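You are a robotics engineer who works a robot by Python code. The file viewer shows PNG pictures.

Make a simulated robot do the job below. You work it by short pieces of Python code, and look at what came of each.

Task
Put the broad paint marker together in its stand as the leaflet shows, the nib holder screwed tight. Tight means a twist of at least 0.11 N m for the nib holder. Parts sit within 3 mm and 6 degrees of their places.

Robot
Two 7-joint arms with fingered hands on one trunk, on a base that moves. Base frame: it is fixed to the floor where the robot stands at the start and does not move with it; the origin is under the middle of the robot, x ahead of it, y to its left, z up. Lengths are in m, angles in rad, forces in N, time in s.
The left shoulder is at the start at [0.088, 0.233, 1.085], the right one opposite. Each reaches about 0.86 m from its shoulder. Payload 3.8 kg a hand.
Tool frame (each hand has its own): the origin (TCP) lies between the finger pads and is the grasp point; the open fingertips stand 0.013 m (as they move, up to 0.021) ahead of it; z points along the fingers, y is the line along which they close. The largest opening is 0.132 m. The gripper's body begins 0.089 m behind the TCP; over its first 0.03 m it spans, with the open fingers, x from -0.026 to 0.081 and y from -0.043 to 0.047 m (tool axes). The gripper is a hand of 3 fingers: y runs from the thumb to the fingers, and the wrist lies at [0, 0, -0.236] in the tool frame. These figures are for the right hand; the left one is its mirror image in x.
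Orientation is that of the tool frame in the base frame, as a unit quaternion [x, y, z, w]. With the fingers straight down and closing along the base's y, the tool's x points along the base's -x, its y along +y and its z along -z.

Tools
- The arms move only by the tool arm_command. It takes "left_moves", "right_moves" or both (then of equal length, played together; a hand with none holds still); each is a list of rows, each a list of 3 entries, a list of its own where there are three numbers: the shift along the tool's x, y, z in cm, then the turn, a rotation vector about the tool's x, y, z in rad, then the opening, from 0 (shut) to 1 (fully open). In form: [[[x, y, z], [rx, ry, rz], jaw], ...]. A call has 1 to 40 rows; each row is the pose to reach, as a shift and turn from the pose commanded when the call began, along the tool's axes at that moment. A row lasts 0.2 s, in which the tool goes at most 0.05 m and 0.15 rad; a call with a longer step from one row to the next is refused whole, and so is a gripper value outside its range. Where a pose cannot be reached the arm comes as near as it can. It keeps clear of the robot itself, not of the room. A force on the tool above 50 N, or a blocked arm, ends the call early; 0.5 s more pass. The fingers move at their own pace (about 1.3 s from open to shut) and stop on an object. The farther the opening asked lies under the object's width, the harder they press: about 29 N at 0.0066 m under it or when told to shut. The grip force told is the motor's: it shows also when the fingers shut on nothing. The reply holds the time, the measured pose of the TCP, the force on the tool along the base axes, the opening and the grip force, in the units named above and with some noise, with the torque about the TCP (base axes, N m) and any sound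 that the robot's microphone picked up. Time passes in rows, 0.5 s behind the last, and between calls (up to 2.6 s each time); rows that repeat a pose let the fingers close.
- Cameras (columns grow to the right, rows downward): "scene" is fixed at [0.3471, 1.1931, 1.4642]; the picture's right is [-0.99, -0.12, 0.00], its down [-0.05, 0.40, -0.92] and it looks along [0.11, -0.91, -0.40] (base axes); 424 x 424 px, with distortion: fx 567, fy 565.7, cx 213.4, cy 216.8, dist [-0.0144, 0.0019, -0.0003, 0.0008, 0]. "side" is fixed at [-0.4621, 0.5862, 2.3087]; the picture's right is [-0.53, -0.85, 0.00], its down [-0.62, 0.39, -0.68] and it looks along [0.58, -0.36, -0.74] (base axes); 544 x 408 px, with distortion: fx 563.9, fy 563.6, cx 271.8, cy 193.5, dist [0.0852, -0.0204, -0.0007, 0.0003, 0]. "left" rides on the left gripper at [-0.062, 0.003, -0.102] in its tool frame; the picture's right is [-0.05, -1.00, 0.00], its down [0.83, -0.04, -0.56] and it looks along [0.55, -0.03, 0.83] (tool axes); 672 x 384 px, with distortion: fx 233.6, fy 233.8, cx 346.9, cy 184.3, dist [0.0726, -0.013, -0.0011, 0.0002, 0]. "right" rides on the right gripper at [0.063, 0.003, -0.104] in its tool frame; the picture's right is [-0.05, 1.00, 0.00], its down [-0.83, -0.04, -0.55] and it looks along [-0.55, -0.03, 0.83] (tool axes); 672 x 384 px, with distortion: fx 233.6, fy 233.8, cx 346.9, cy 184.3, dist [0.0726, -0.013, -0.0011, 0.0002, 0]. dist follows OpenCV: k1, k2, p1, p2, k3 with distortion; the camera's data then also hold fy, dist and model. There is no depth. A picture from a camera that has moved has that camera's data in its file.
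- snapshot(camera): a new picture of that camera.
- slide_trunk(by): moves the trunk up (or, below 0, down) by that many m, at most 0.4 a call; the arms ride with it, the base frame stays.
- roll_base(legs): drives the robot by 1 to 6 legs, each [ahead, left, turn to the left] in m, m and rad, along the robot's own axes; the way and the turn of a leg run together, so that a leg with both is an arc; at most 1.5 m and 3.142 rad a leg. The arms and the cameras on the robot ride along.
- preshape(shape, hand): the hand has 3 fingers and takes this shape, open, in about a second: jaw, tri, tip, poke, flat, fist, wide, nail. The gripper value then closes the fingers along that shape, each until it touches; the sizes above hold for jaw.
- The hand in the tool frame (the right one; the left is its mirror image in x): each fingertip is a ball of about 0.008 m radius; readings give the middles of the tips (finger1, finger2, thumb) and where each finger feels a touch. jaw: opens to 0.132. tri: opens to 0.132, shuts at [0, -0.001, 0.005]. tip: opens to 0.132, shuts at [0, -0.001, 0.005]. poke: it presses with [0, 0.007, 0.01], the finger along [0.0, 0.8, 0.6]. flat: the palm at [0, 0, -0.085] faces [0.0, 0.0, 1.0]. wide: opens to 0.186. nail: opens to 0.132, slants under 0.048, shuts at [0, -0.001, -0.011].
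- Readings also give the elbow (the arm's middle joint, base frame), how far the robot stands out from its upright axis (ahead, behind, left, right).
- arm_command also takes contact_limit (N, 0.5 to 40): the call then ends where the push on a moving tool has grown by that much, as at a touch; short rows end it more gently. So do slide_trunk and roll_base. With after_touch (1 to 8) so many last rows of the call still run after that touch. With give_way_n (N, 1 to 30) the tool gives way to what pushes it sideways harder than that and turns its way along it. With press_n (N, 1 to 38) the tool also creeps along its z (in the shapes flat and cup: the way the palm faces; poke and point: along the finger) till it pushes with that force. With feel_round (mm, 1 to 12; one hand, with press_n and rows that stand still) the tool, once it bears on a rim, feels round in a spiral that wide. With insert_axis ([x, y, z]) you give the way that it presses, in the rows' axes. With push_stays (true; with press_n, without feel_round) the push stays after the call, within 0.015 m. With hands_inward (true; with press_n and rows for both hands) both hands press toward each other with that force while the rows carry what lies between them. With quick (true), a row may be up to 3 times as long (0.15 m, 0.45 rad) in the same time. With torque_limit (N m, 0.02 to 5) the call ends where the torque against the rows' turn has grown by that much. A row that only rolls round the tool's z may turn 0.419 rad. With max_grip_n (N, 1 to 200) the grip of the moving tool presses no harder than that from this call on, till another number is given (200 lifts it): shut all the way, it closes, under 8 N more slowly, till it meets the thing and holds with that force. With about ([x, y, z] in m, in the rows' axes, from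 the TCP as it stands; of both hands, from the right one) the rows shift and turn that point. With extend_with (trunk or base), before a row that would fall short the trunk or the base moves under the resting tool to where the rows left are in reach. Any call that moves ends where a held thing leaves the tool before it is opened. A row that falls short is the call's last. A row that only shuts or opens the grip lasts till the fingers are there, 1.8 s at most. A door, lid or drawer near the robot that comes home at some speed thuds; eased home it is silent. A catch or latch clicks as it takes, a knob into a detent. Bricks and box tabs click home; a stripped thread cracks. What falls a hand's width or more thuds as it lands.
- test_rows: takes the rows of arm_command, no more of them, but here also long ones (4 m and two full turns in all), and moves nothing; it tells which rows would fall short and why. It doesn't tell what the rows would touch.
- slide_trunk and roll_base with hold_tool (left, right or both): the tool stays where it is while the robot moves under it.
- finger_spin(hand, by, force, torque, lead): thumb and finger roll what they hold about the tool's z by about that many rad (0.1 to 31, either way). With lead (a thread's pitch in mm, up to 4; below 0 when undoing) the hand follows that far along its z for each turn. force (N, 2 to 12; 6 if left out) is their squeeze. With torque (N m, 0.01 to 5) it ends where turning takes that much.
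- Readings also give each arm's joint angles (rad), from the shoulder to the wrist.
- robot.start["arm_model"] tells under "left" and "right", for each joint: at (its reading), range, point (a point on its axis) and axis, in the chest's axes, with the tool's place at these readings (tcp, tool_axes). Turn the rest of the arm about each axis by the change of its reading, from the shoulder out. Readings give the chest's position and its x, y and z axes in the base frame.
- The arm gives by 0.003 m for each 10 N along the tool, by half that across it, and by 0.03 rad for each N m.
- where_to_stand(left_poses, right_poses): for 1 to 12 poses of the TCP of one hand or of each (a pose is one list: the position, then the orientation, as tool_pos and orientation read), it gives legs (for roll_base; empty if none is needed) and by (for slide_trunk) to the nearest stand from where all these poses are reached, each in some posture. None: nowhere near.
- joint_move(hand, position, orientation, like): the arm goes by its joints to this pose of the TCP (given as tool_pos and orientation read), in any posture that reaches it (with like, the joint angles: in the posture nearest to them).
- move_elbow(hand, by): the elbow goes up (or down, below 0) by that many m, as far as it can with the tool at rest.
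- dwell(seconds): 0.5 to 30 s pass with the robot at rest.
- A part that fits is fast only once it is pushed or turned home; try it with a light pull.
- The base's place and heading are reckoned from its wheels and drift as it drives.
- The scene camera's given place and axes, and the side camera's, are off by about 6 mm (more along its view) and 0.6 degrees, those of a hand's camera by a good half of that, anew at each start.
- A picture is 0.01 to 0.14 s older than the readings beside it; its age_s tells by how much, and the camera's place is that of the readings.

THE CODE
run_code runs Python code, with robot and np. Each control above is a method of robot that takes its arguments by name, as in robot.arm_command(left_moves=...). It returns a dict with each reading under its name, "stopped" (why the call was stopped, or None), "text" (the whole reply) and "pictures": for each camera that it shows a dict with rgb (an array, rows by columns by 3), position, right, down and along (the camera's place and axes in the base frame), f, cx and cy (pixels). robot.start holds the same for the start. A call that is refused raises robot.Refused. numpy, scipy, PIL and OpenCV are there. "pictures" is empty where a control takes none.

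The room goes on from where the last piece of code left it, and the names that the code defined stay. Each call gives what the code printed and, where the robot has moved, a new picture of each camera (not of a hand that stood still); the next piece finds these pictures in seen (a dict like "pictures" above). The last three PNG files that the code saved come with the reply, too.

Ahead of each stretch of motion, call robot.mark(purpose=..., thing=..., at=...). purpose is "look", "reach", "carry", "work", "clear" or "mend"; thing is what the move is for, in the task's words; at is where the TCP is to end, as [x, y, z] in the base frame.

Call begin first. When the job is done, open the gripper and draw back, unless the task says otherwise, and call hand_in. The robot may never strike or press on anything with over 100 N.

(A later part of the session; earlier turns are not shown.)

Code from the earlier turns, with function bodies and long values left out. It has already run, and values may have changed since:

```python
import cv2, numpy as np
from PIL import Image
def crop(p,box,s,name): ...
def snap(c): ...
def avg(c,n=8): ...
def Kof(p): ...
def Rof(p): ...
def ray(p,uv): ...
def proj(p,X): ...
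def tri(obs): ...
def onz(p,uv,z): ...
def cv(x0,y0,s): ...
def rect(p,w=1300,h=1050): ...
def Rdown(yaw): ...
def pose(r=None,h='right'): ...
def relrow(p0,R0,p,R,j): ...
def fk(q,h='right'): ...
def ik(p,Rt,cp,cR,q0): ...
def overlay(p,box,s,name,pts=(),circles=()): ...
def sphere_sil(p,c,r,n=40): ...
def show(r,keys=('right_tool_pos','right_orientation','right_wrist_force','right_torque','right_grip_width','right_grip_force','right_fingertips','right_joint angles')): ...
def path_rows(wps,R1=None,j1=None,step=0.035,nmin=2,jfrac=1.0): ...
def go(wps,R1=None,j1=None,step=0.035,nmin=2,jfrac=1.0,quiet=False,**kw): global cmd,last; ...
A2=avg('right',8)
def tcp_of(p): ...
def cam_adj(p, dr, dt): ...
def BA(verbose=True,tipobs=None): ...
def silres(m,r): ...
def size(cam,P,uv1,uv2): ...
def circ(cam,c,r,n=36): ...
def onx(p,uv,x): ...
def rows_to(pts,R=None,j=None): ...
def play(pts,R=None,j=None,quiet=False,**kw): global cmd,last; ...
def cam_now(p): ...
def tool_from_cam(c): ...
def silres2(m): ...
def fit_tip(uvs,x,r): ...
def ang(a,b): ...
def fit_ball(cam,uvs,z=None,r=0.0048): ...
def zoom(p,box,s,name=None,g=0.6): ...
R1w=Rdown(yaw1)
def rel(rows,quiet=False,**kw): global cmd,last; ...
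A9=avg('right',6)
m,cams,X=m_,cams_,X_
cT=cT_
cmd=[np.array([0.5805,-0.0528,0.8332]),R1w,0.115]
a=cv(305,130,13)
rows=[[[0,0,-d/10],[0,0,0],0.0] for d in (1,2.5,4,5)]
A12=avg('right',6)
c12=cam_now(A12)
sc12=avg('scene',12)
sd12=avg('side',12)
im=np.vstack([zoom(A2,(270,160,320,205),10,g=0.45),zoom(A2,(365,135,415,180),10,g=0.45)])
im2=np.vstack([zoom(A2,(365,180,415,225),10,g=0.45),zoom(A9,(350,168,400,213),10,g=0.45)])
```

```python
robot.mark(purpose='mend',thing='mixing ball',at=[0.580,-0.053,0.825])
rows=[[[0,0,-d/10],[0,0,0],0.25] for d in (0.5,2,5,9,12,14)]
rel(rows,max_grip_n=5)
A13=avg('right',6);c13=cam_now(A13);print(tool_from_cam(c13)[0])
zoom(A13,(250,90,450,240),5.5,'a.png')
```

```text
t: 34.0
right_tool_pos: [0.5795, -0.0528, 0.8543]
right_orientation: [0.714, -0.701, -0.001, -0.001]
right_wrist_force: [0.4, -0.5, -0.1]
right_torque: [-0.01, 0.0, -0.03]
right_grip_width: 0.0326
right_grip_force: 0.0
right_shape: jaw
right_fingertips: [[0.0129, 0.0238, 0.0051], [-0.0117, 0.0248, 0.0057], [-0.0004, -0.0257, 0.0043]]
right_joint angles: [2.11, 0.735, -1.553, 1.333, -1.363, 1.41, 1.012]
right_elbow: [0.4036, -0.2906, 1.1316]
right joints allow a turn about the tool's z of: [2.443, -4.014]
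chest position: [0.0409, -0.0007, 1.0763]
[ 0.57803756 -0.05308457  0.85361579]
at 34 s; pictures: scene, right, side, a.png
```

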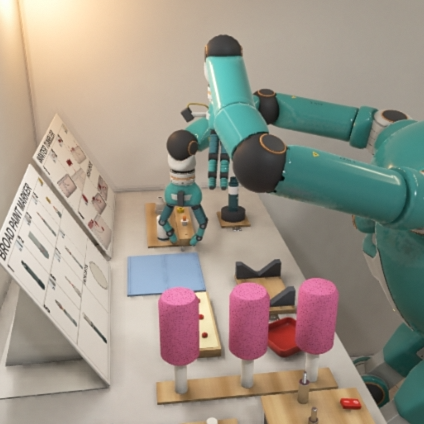

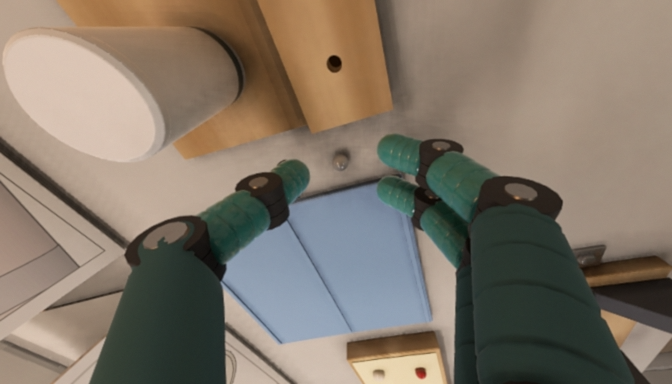

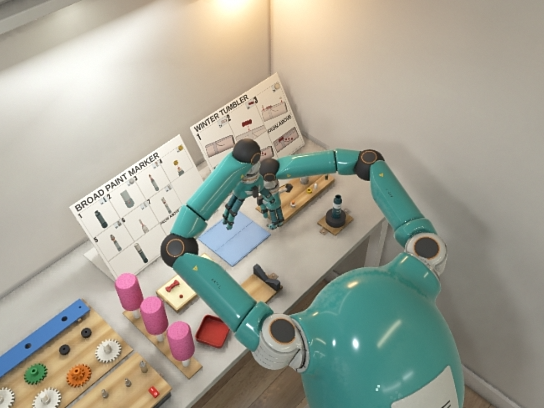

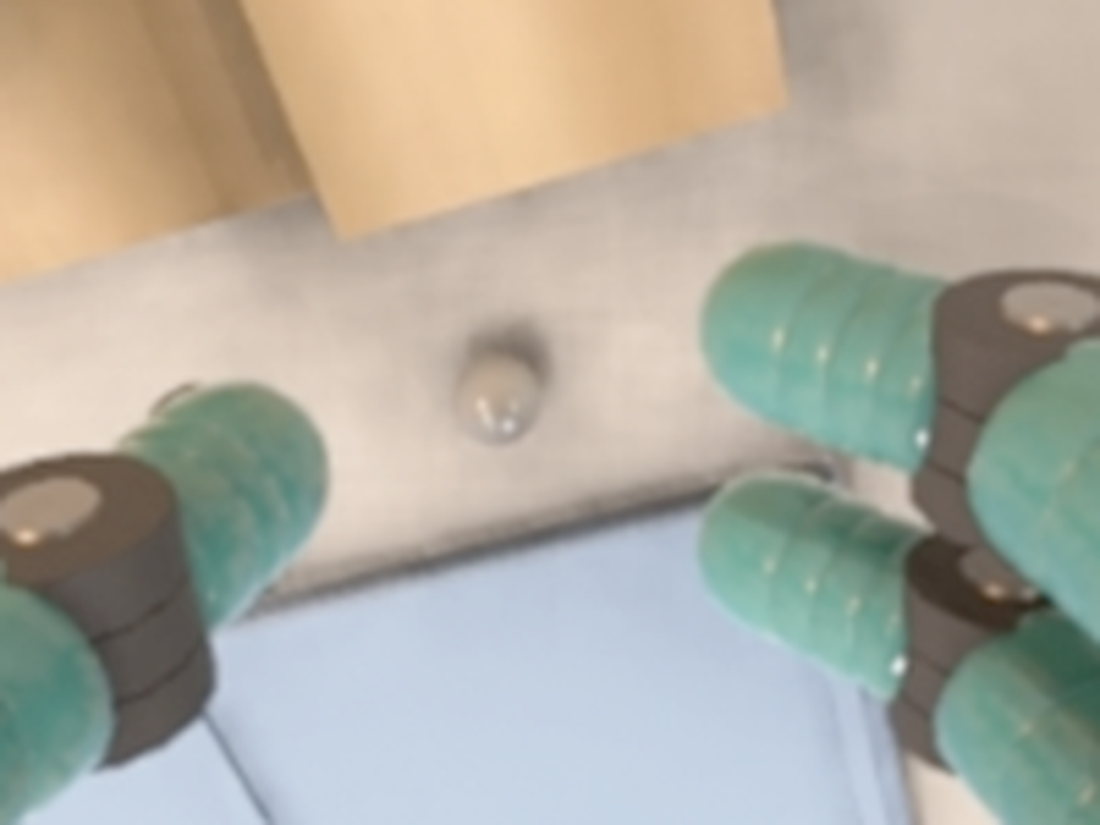

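```python
a=cv(250,90,5.5)
pt,Rt=tool_from_cam(c13)
B3=onz(c13,a(499,401),0.8251);print(B3,Rt.inv().apply(B3-pt))
pt12,Rt12=tool_from_cam(c12);bt12=Rt12.inv().apply(B3-pt12);print(bt12)
cT['rgb']=A12['rgb']
im=A12['rgb'].astype(float);g=dict(cT);g['rgb']=np.clip((im-20)*2.6,0,255).astype(np.uint8)
i1=overlay(g,(315,145,375,215),9,None,circles=[sphere_sil(cT,bt12,0.0048,20)])
i2=overlay(g,(315,145,375,215),9,None,circles=[sphere_sil(cT,np.array([-0.0055,-0.003,0.008]),0.0048,20)])
i3=overlay(g,(315,145,375,215),9,None)
Image.fromarray(np.hstack([i1,i2,i3])).save('a.png')
i1=zoom(sc12,(172,232,198,258),20,g=0.8);i2=zoom(avg('scene',12),(172,232,198,258),20,g=0.8)
Image.fromarray(np.hstack([i1,i2])).save('b.png')
```

```text
[ 0.58087057 -0.04650886  0.8251    ] [-0.00647187 -0.00292979  0.02852976]
[-0.00797213 -0.00275788  0.01490648]
at 34 s; pictures: a.png, b.png
```

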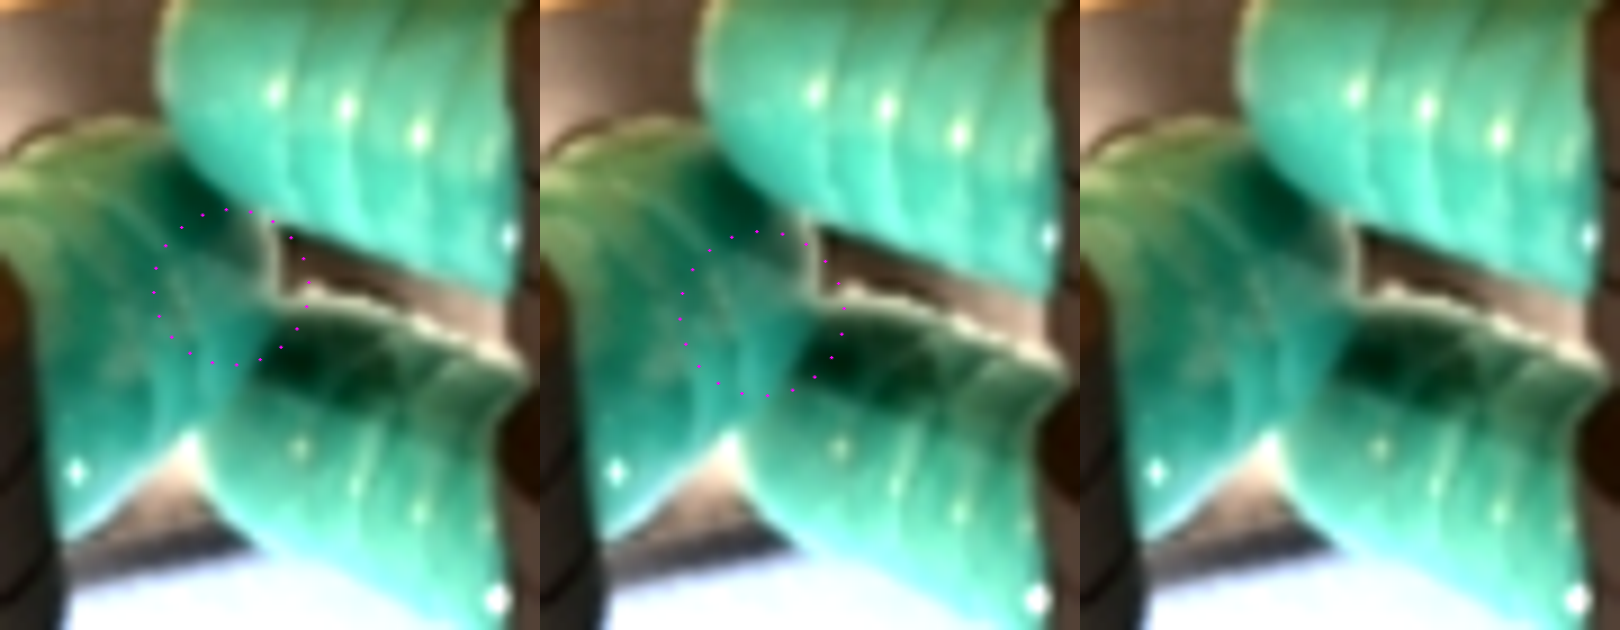

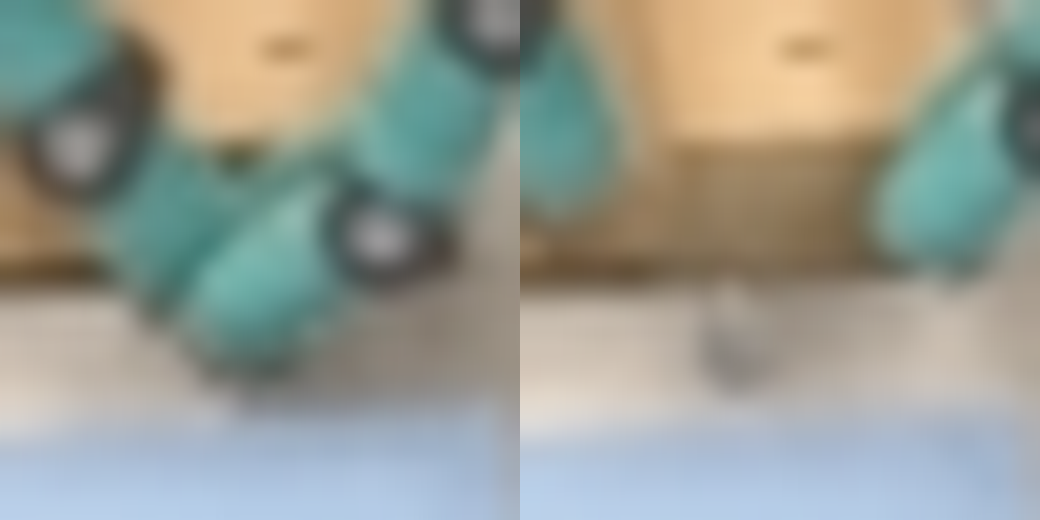

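```python
last=robot.preshape(shape='nail',hand='right');cmd[2]=1.0
bt=Rt.inv().apply(B3-pt)
dx,dy=bt[0]+0.006,bt[1]+0.0005
fr=[0,0,0,0,0,0,0,0.05,0.2,0.45,0.72,0.92,1.0]
dz=bt[2]+0.005-0.006
rows=[[[dx*100*min(1,(i+1)/5),dy*100*min(1,(i+1)/5),dz*100*f],[0,0,0],0.15] for i,f in enumerate(fr)]
rel(rows,max_grip_n=10,contact_limit=3)
A14=avg('right',6);c14=cam_now(A14);print(tool_from_cam(c14)[0])
zoom(A14,(270,115,430,245),7,'a.png')
zoom(avg('scene',12),(160,222,210,262),20,'b.png',g=0.8)
```

```text
t: 40.2
right_tool_pos: [0.5833, -0.0525, 0.8243]
right_orientation: [0.714, -0.701, 0.0, 0.0]
right_wrist_force: [0.3, -0.2, 0.5]
right_torque: [0.01, -0.03, 0.02]
right_grip_width: 0.0199
right_grip_force: 0.0
right_shape: nail
right_fingertips: [[0.012, 0.0176, -0.0111], [-0.0118, 0.0184, -0.0107], [-0.0002, -0.0189, -0.0117]]
right_joint angles: [2.066, 0.71, -1.569, 1.309, -1.391, 1.37, 1.004]
right_elbow: [0.4028, -0.2901, 1.1157]
right joints allow a turn about the tool's z of: [2.443, -4.014]
chest position: [0.041, -0.0008, 1.0763]
[ 0.58117823 -0.05340045  0.8251035 ]
at 40 s; pictures: scene, right, side, a.png, b.png
```

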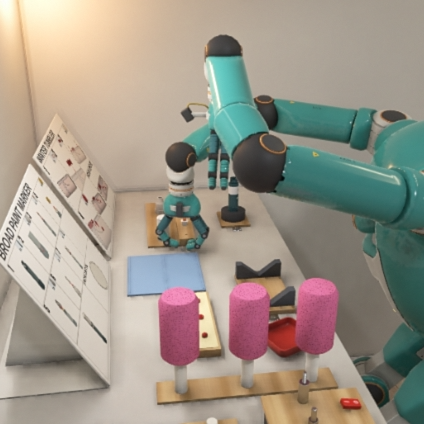

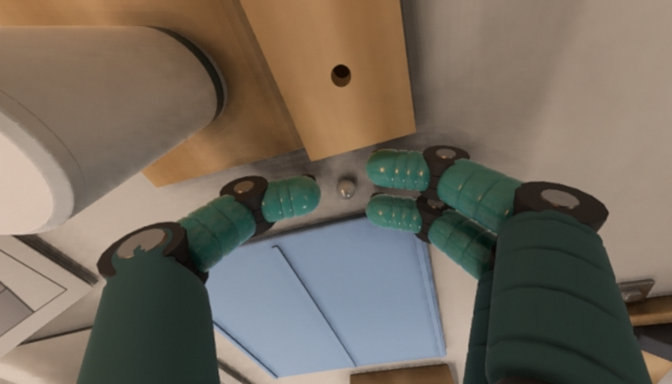

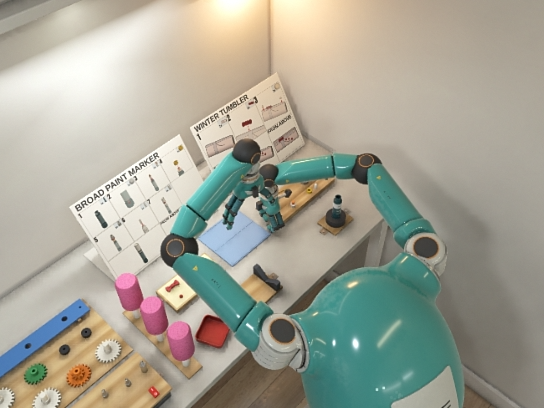

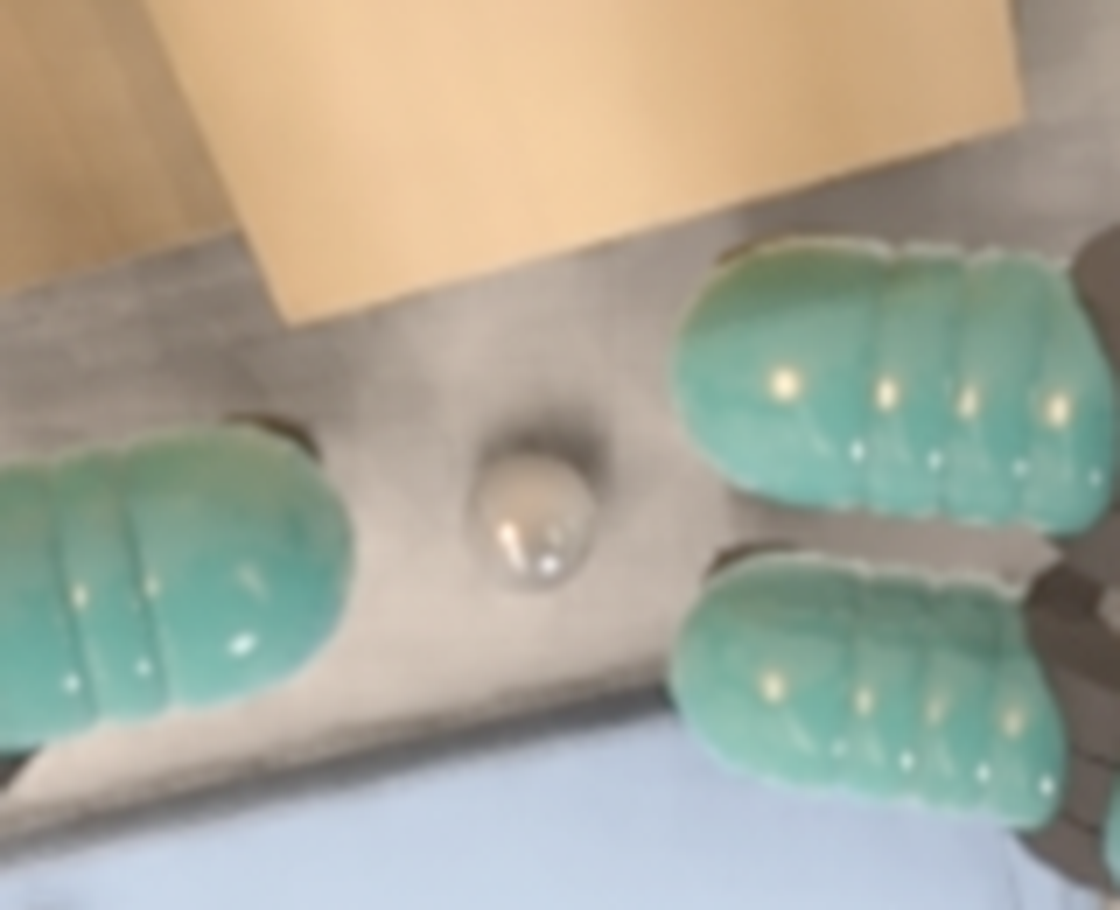

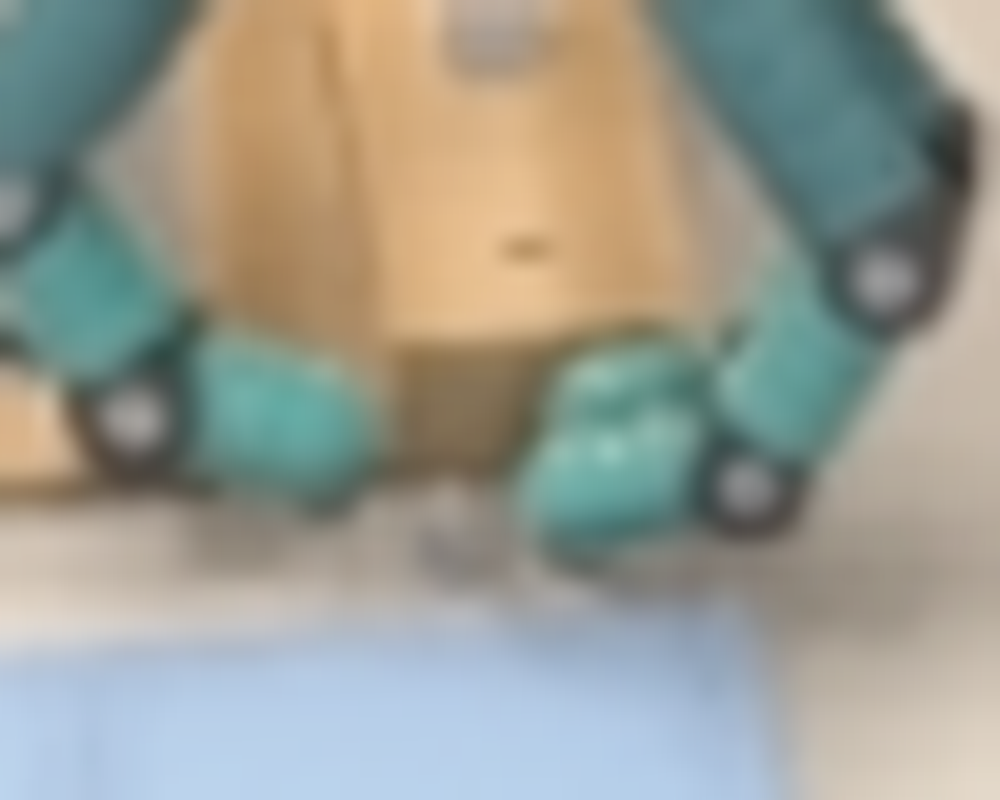

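```python
a=cv(270,115,7)
bb=fit_ball(cT,[a(472,515),a(488,470),a(535,450),a(582,470),a(598,518),a(582,568),a(535,590),a(490,568)],-0.0003,0.0048);print(bb.round(4))
print('thumb',fit_tip([a(215,425),a(280,440),a(330,480),a(355,550),a(335,625),a(280,680)],0,0.0086))
print('f2',fit_tip([a(790,550),a(730,565),a(688,610),a(670,670),a(690,730),a(740,770)],-0.012,0.0076))
dx,dy=bb[0]+0.006,bb[1]+0.0004
rows=[[[dx*100,dy*100,d],[0,0,0],0.15] for d in (0.2,0.35,0.4,0.4,0.4,0.4,0.4)]
rel(rows,press_n=3)
A15=avg('right',6);c15=cam_now(A15);print(tool_from_cam(c15)[0])
zoom(A15,(270,125,430,255),7,'a.png')
```

```text
[-0.0059  0.0005  0.0048]
thumb [-0.0192 -0.0118  0.0085]
f2 [ 0.0173 -0.0101  0.0078]
STOPPED None
t: 42.0
right_tool_pos: [0.5819, -0.0539, 0.8159]
right_orientation: [0.713, -0.701, 0.0, -0.002]
right_wrist_force: [-0.3, -1.1, 4.4]
right_mean force: [-0.14, -0.27, 2.66]
right_torque: [0.03, -0.01, 0.01]
right_grip_width: 0.0203
right_grip_force: 0.1
right_shape: nail
right_fingertips: [[0.012, 0.0176, -0.0111], [-0.0118, 0.0184, -0.0107], [-0.0002, -0.0189, -0.0117]]
right_touch: [[0.0114, 0.0159, -0.0028], [-0.0107, 0.0172, -0.0035], [-0.0001, -0.0187, -0.0025]]
right_joint angles: [2.054, 0.707, -1.573, 1.312, -1.401, 1.356, 1.009]
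right_elbow: [0.4037, -0.287, 1.1099]
right joints allow a turn about the tool's z of: [2.443, -4.014]
chest position: [0.0406, -0.0008, 1.0763]
[ 0.58014237 -0.05259864  0.81687017]
at 42 s; pictures: scene, right, side, a.png
```

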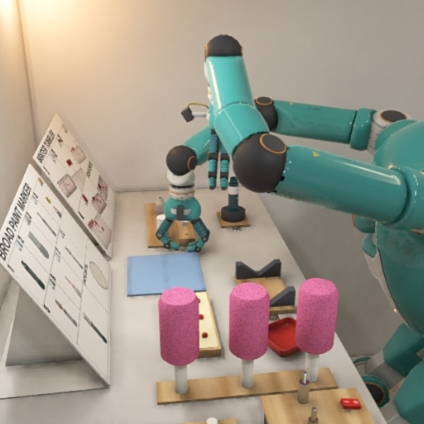

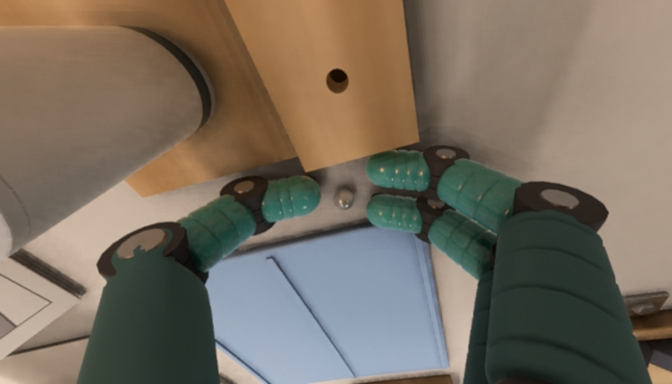

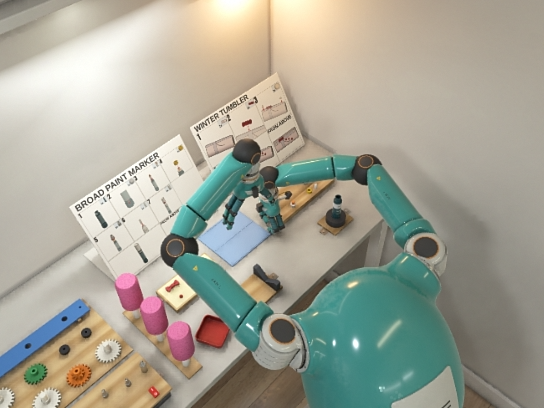

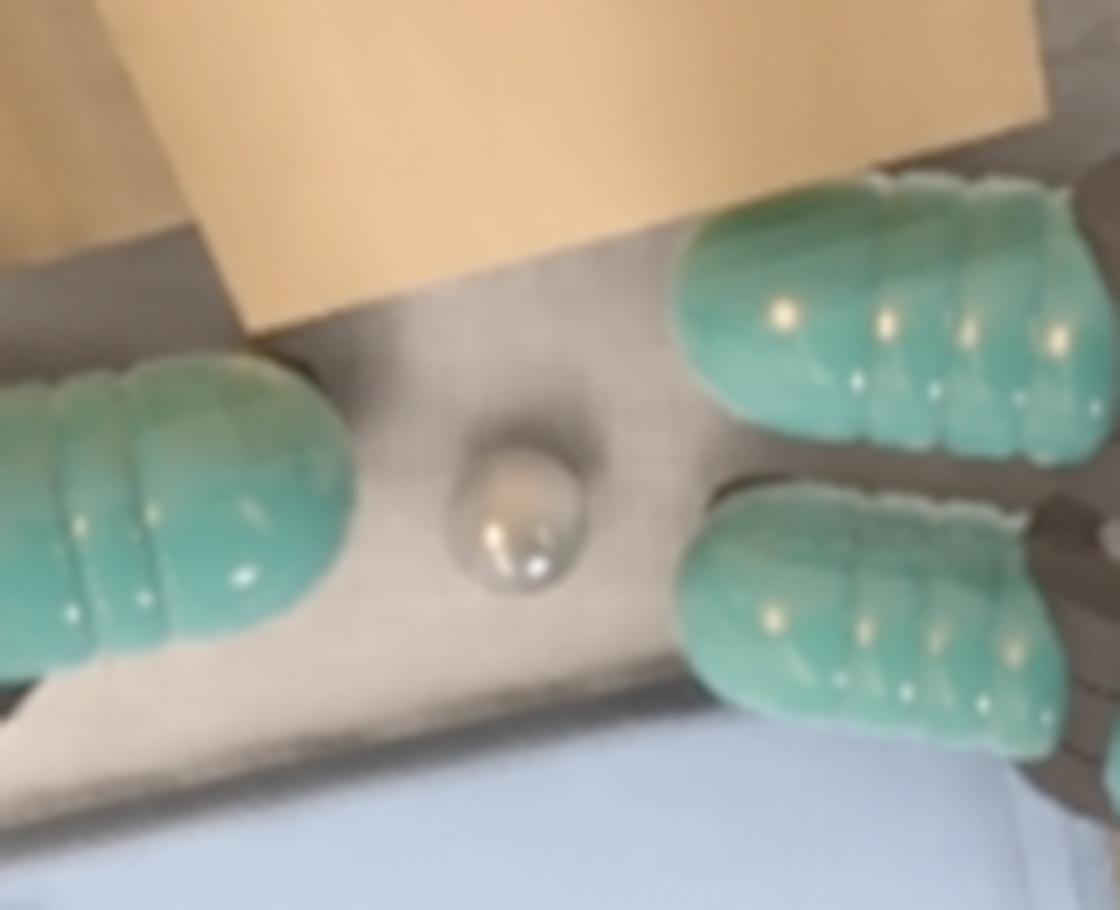

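```python
a=cv(270,125,7)
bb=fit_ball(cT,[a(450,515),a(468,468),a(518,446),a(568,468),a(586,518),a(568,572),a(520,594),a(468,572)],-0.008,0.0048);print(bb.round(4))
rel([[[0,0,0],[0,0,0],0.0]]*2,press_n=3,max_grip_n=5)
A16=avg('right',6);c16=cam_now(A16);print(tool_from_cam(c16)[0])
zoom(A16,(300,145,390,235),12,'a.png')
zoom(avg('scene',12),(165,225,205,262),24,'b.png',g=0.8)
```

```text
[-0.0063 -0.0006  0.0048]
STOPPED None
t: 42.9
right_tool_pos: [0.5816, -0.0536, 0.816]
right_orientation: [0.714, -0.701, -0.001, -0.001]
right_wrist_force: [0.0, 0.1, 3.3]
right_mean force: [-0.26, -0.24, 2.69]
right_torque: [0.0, -0.02, 0.01]
right_grip_width: 0.004
right_grip_force: 1.4
right_shape: nail
right_fingertips: [[0.0121, 0.0078, -0.0111], [-0.012, 0.0091, -0.0114], [0.0002, -0.0117, -0.0123]]
right_touch: [-, [-0.0104, 0.0064, -0.0063], [-0.0025, -0.0075, -0.0069]]
right_joint angles: [2.054, 0.707, -1.573, 1.314, -1.401, 1.358, 1.009]
right_elbow: [0.4037, -0.287, 1.1099]
right joints allow a turn about the tool's z of: [2.443, -4.014]
chest position: [0.0408, -0.0008, 1.0763]
[ 0.57981903 -0.0523152   0.8169588 ]
at 43 s; pictures: scene, right, side, a.png, b.png
```

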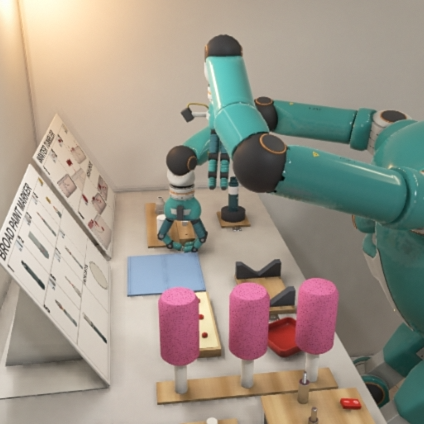

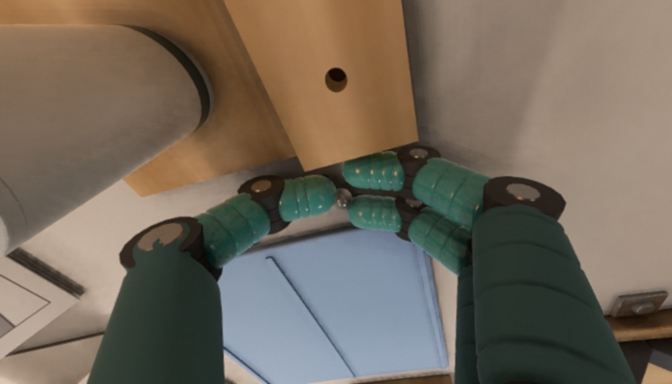

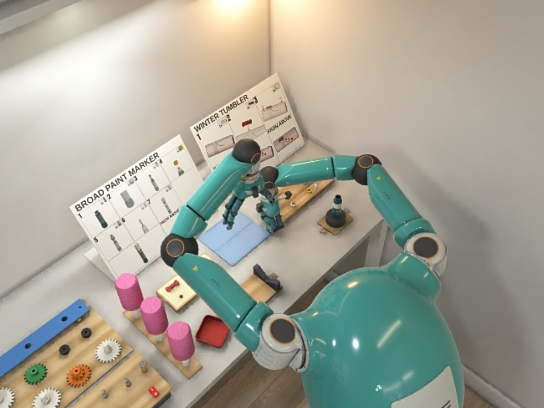

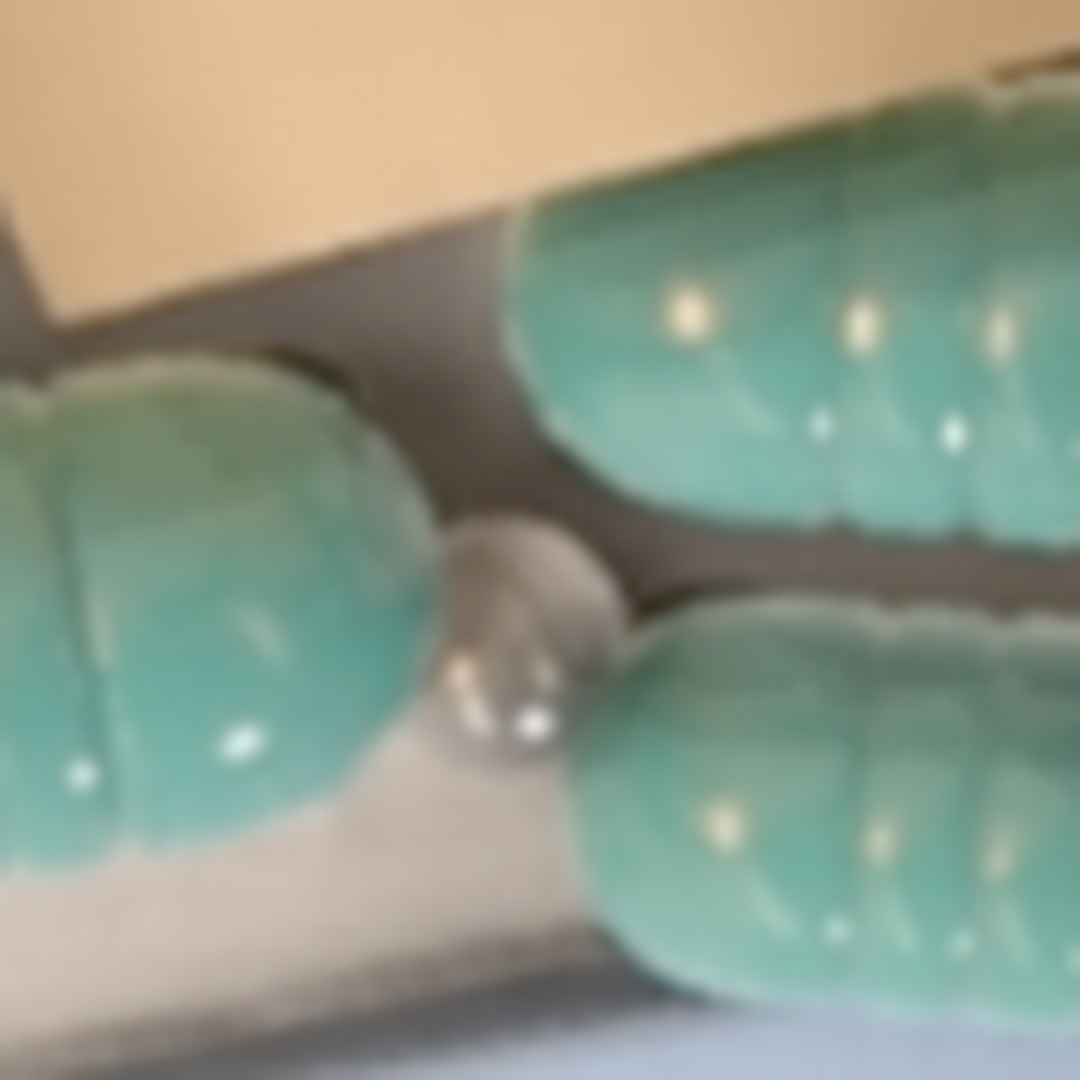

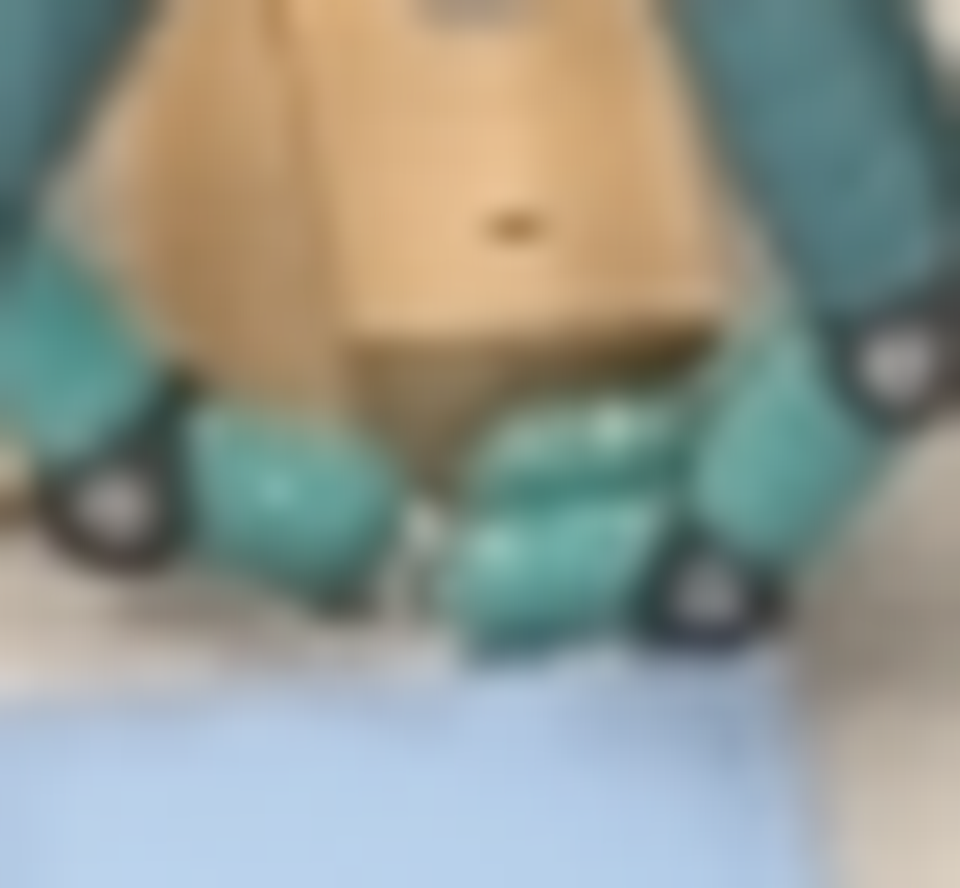

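```python
robot.mark(purpose='carry',thing='mixing ball',at=[0.477,-0.259,0.948])
j=0.0031/0.132
rel([[[0,0,-d/10],[0,0,0],j] for d in (0.3,3,7,9)])
A17=avg('right',6);c17=cam_now(A17);print(tool_from_cam(c17)[0])
zoom(A17,(300,145,390,235),12,'a.png')
zoom(avg('scene',12),(165,225,205,262),24,'b.png',g=0.8)
```

```text
t: 44.2
right_tool_pos: [0.5831, -0.0521, 0.8243]
right_orientation: [0.714, -0.701, 0.0, 0.0]
right_wrist_force: [0.1, 0.3, 1.2]
right_torque: [0.01, -0.01, 0.0]
right_grip_width: 0.0022
right_grip_force: 0.2
right_shape: nail
right_fingertips: [[0.0117, 0.0067, -0.0116], [-0.0123, 0.0094, -0.0094], [0.0002, -0.0117, -0.0123]]
right_touch: [-, [-0.0075, 0.0031, -0.0085], [-0.0042, -0.0058, -0.0087]]
right_joint angles: [2.066, 0.71, -1.567, 1.312, -1.395, 1.37, 1.007]
right_elbow: [0.4095, -0.2901, 1.1168]
right joints allow a turn about the tool's z of: [2.443, -4.014]
chest position: [0.0409, -0.0008, 1.0763]
[ 0.58136081 -0.05259164  0.82507358]
at 44 s; pictures: scene, right, side, a.png, b.png
```

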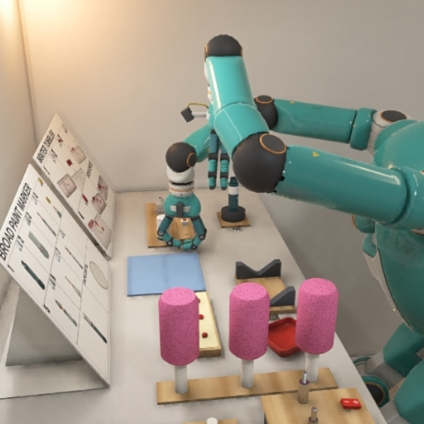

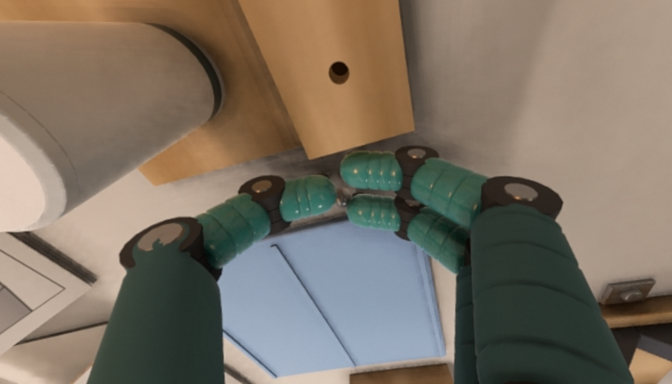

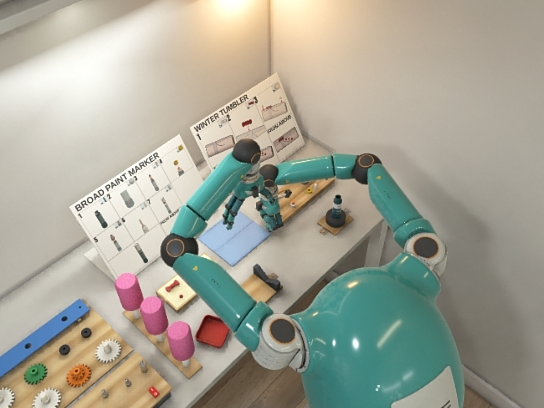

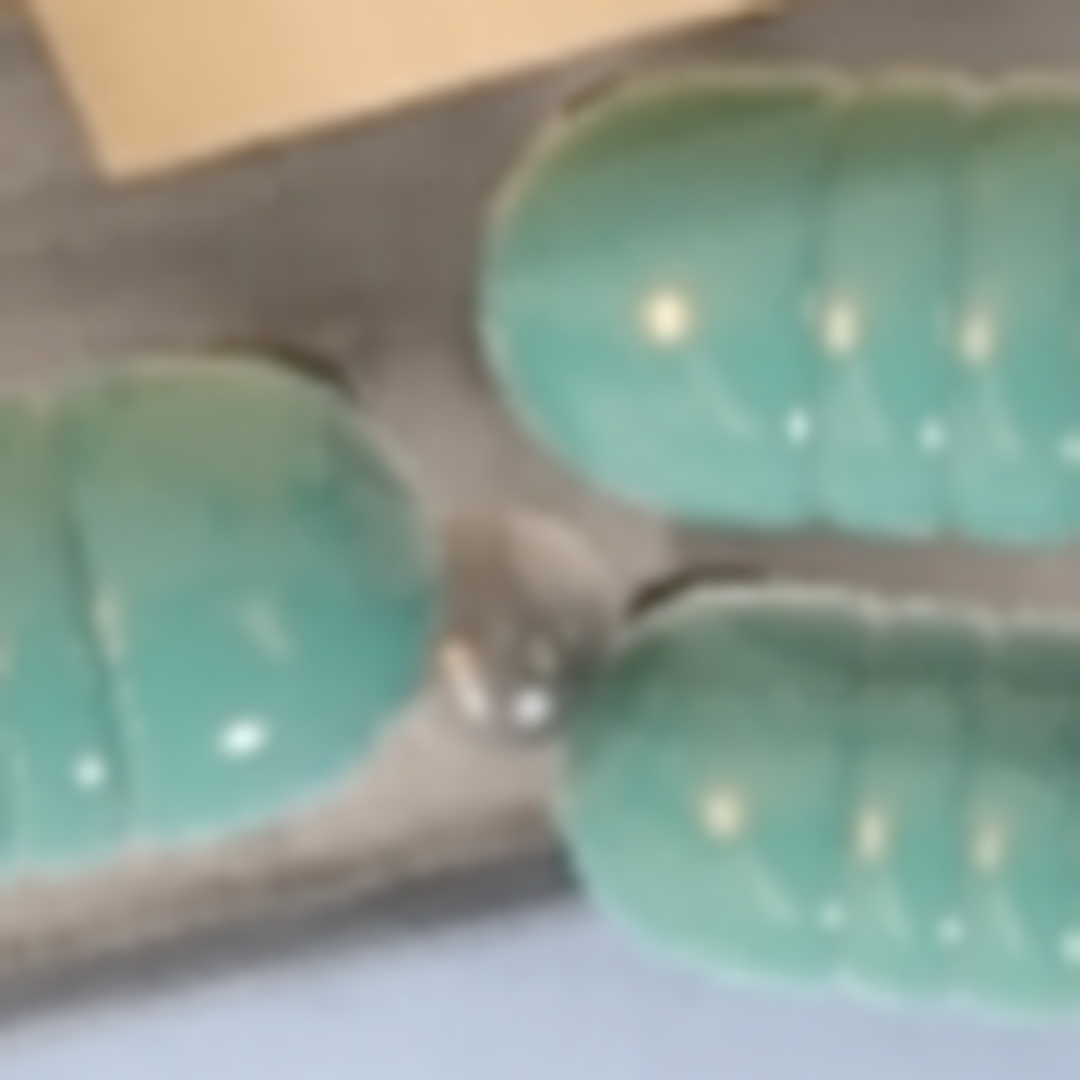

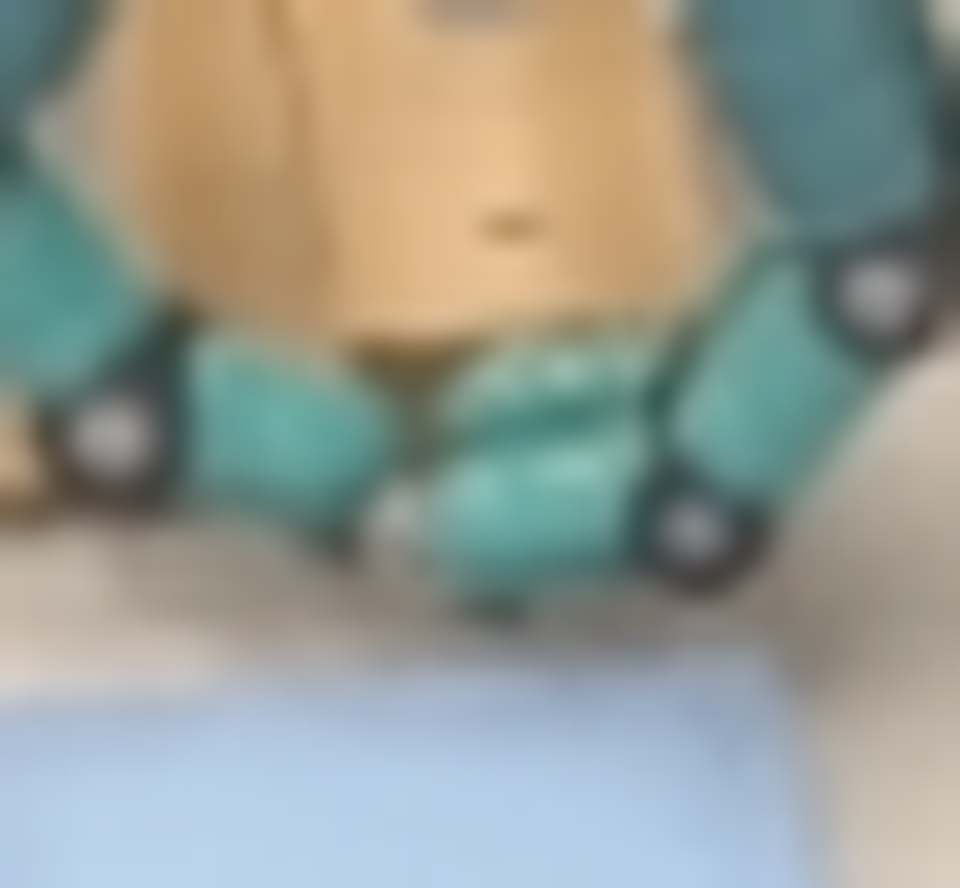

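```python
def hl(p,box=(336,198,350,210)):
    g=p['rgb'].astype(float).min(2)[box[1]:box[3],box[0]:box[2]]
    g=cv2.resize(g,None,fx=20,fy=20,interpolation=cv2.INTER_CUBIC);iy,ix=np.unravel_index(g.argmax(),g.shape)
    return round(box[0]+(ix+.5)/20-.5,2),round(box[1]+(iy+.5)/20-.5,2)
print(hl(A16),hl(A17))
last=robot.dwell(seconds=1.5);show(last)
A18=avg('right',6);print(hl(A18))
Image.fromarray(np.hstack([zoom(p,(322,175,364,222),12) for p in (A16,A17,A18)])).save('a.png')
```

```text
(np.float64(344.02), np.float64(204.88)) (np.float64(343.78), np.float64(203.42))
t: 45.8
right_tool_pos: [0.5831, -0.0522, 0.8241]
right_orientation: [0.714, -0.701, 0.0, 0.0]
right_wrist_force: [0.2, 0.6, -0.9]
right_mean force: [-0.03, 0.18, 0.07]
right_torque: [-0.03, -0.01, 0.01]
right_grip_width: 0.0023
right_grip_force: 0.0
right_shape: nail
right_fingertips: [[0.0117, 0.0067, -0.0116], [-0.0117, 0.0091, -0.011], [0.0002, -0.0116, -0.0121]]
right_touch: [-, [-0.0082, 0.0029, -0.0085], [-0.0035, -0.0048, -0.0085]]
right_joint angles: [2.065, 0.71, -1.567, 1.312, -1.395, 1.37, 1.007]
right_elbow: [0.4056, -0.2893, 1.116]
chest position: [0.0409, -0.0008, 1.0763]
(np.float64(344.02), np.float64(204.22))
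at 46 s; pictures: scene, side, a.png
```

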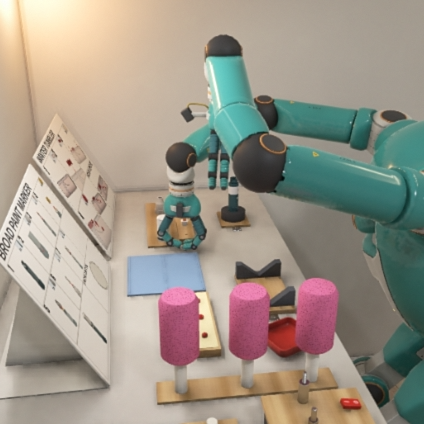

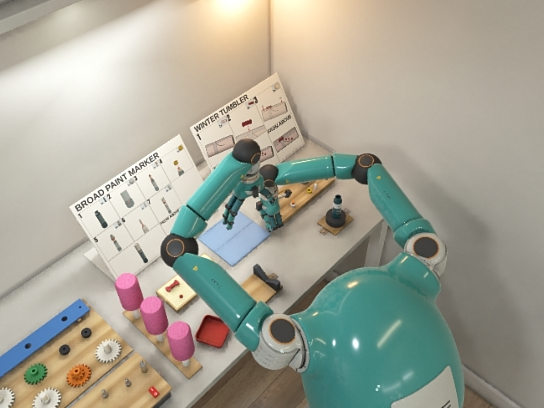

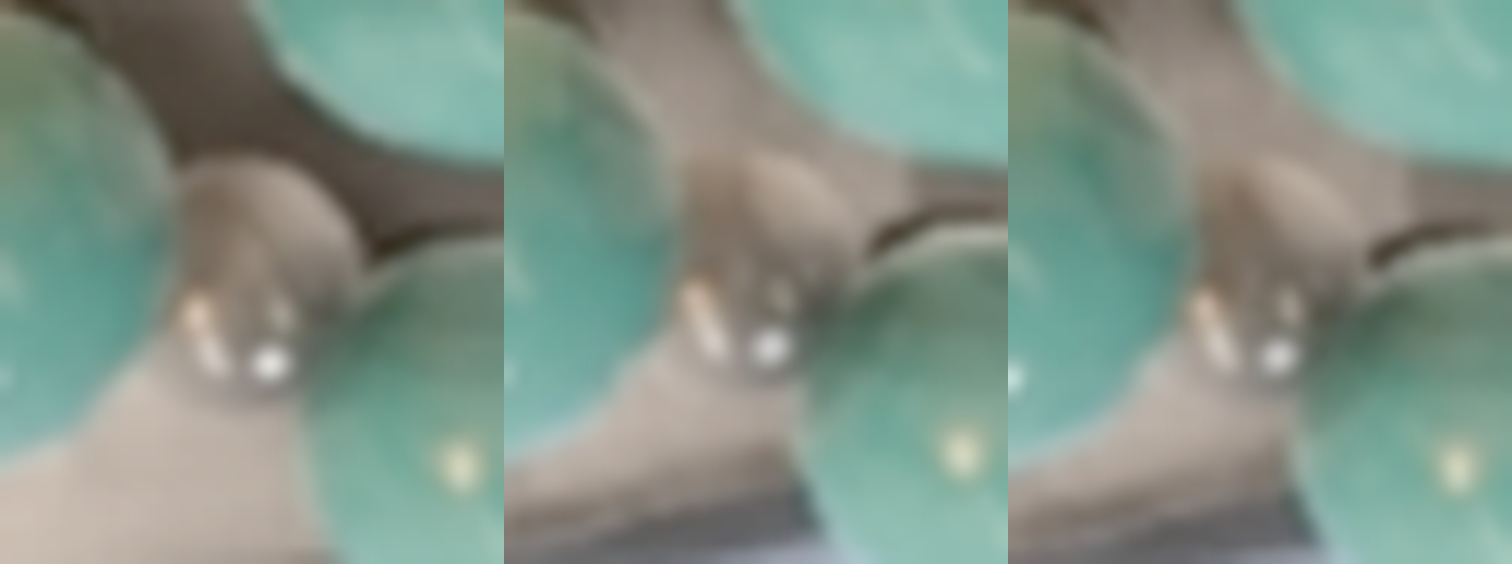

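```python
cmd=[np.array([0.5818,-0.0526,0.8248]),R1w,j]
ballT=np.array([-0.006,-0.0013,-0.0078])
tg=X['mouth']-R1w.apply(ballT);tg[2]=0.958;print(tg)
robot.mark(purpose='carry',thing='mixing ball',at=[float(tg[0]),float(tg[1]),0.945])
go([[0.579,-0.055,0.865],[0.555,-0.10,0.925],[0.505,-0.205,0.965],tg],step=0.026)
A19=avg('right',6);c19=cam_now(A19);print(tool_from_cam(c19)[0],hl(A19))
zoom(A19,(290,130,400,235),10,'a.png',g=0.5)
zoom(avg('scene',12),(205,150,265,210),16,'b.png',g=0.8)
```

```text
[ 0.47579528 -0.25869633  0.958     ]
t: 49.5
right_tool_pos: [0.4776, -0.2599, 0.9575]
right_orientation: [0.714, -0.701, 0.0, -0.002]
right_wrist_force: [-0.4, -0.6, -0.7]
right_torque: [0.01, 0.02, -0.02]
right_grip_width: 0.0018
right_grip_force: 0.0
right_shape: nail
right_fingertips: [[0.0117, 0.0067, -0.0116], [-0.0117, 0.0091, -0.011], [0.0, -0.0121, -0.0108]]
right_touch: [-, [-0.0083, 0.002, -0.0096], [-0.0038, -0.0064, -0.0091]]
right_joint angles: [2.183, 1.47, -1.461, 1.918, -1.253, 1.576, 0.904]
right_elbow: [0.2746, -0.4819, 1.1822]
right joints allow a turn about the tool's z of: [2.094, -3.84]
chest position: [0.0419, 0.0014, 1.0751]
[ 0.47597836 -0.25893095  0.95750979] (np.float64(342.62), np.float64(204.02))
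at 50 s; pictures: scene, right, side, a.png, b.png
```

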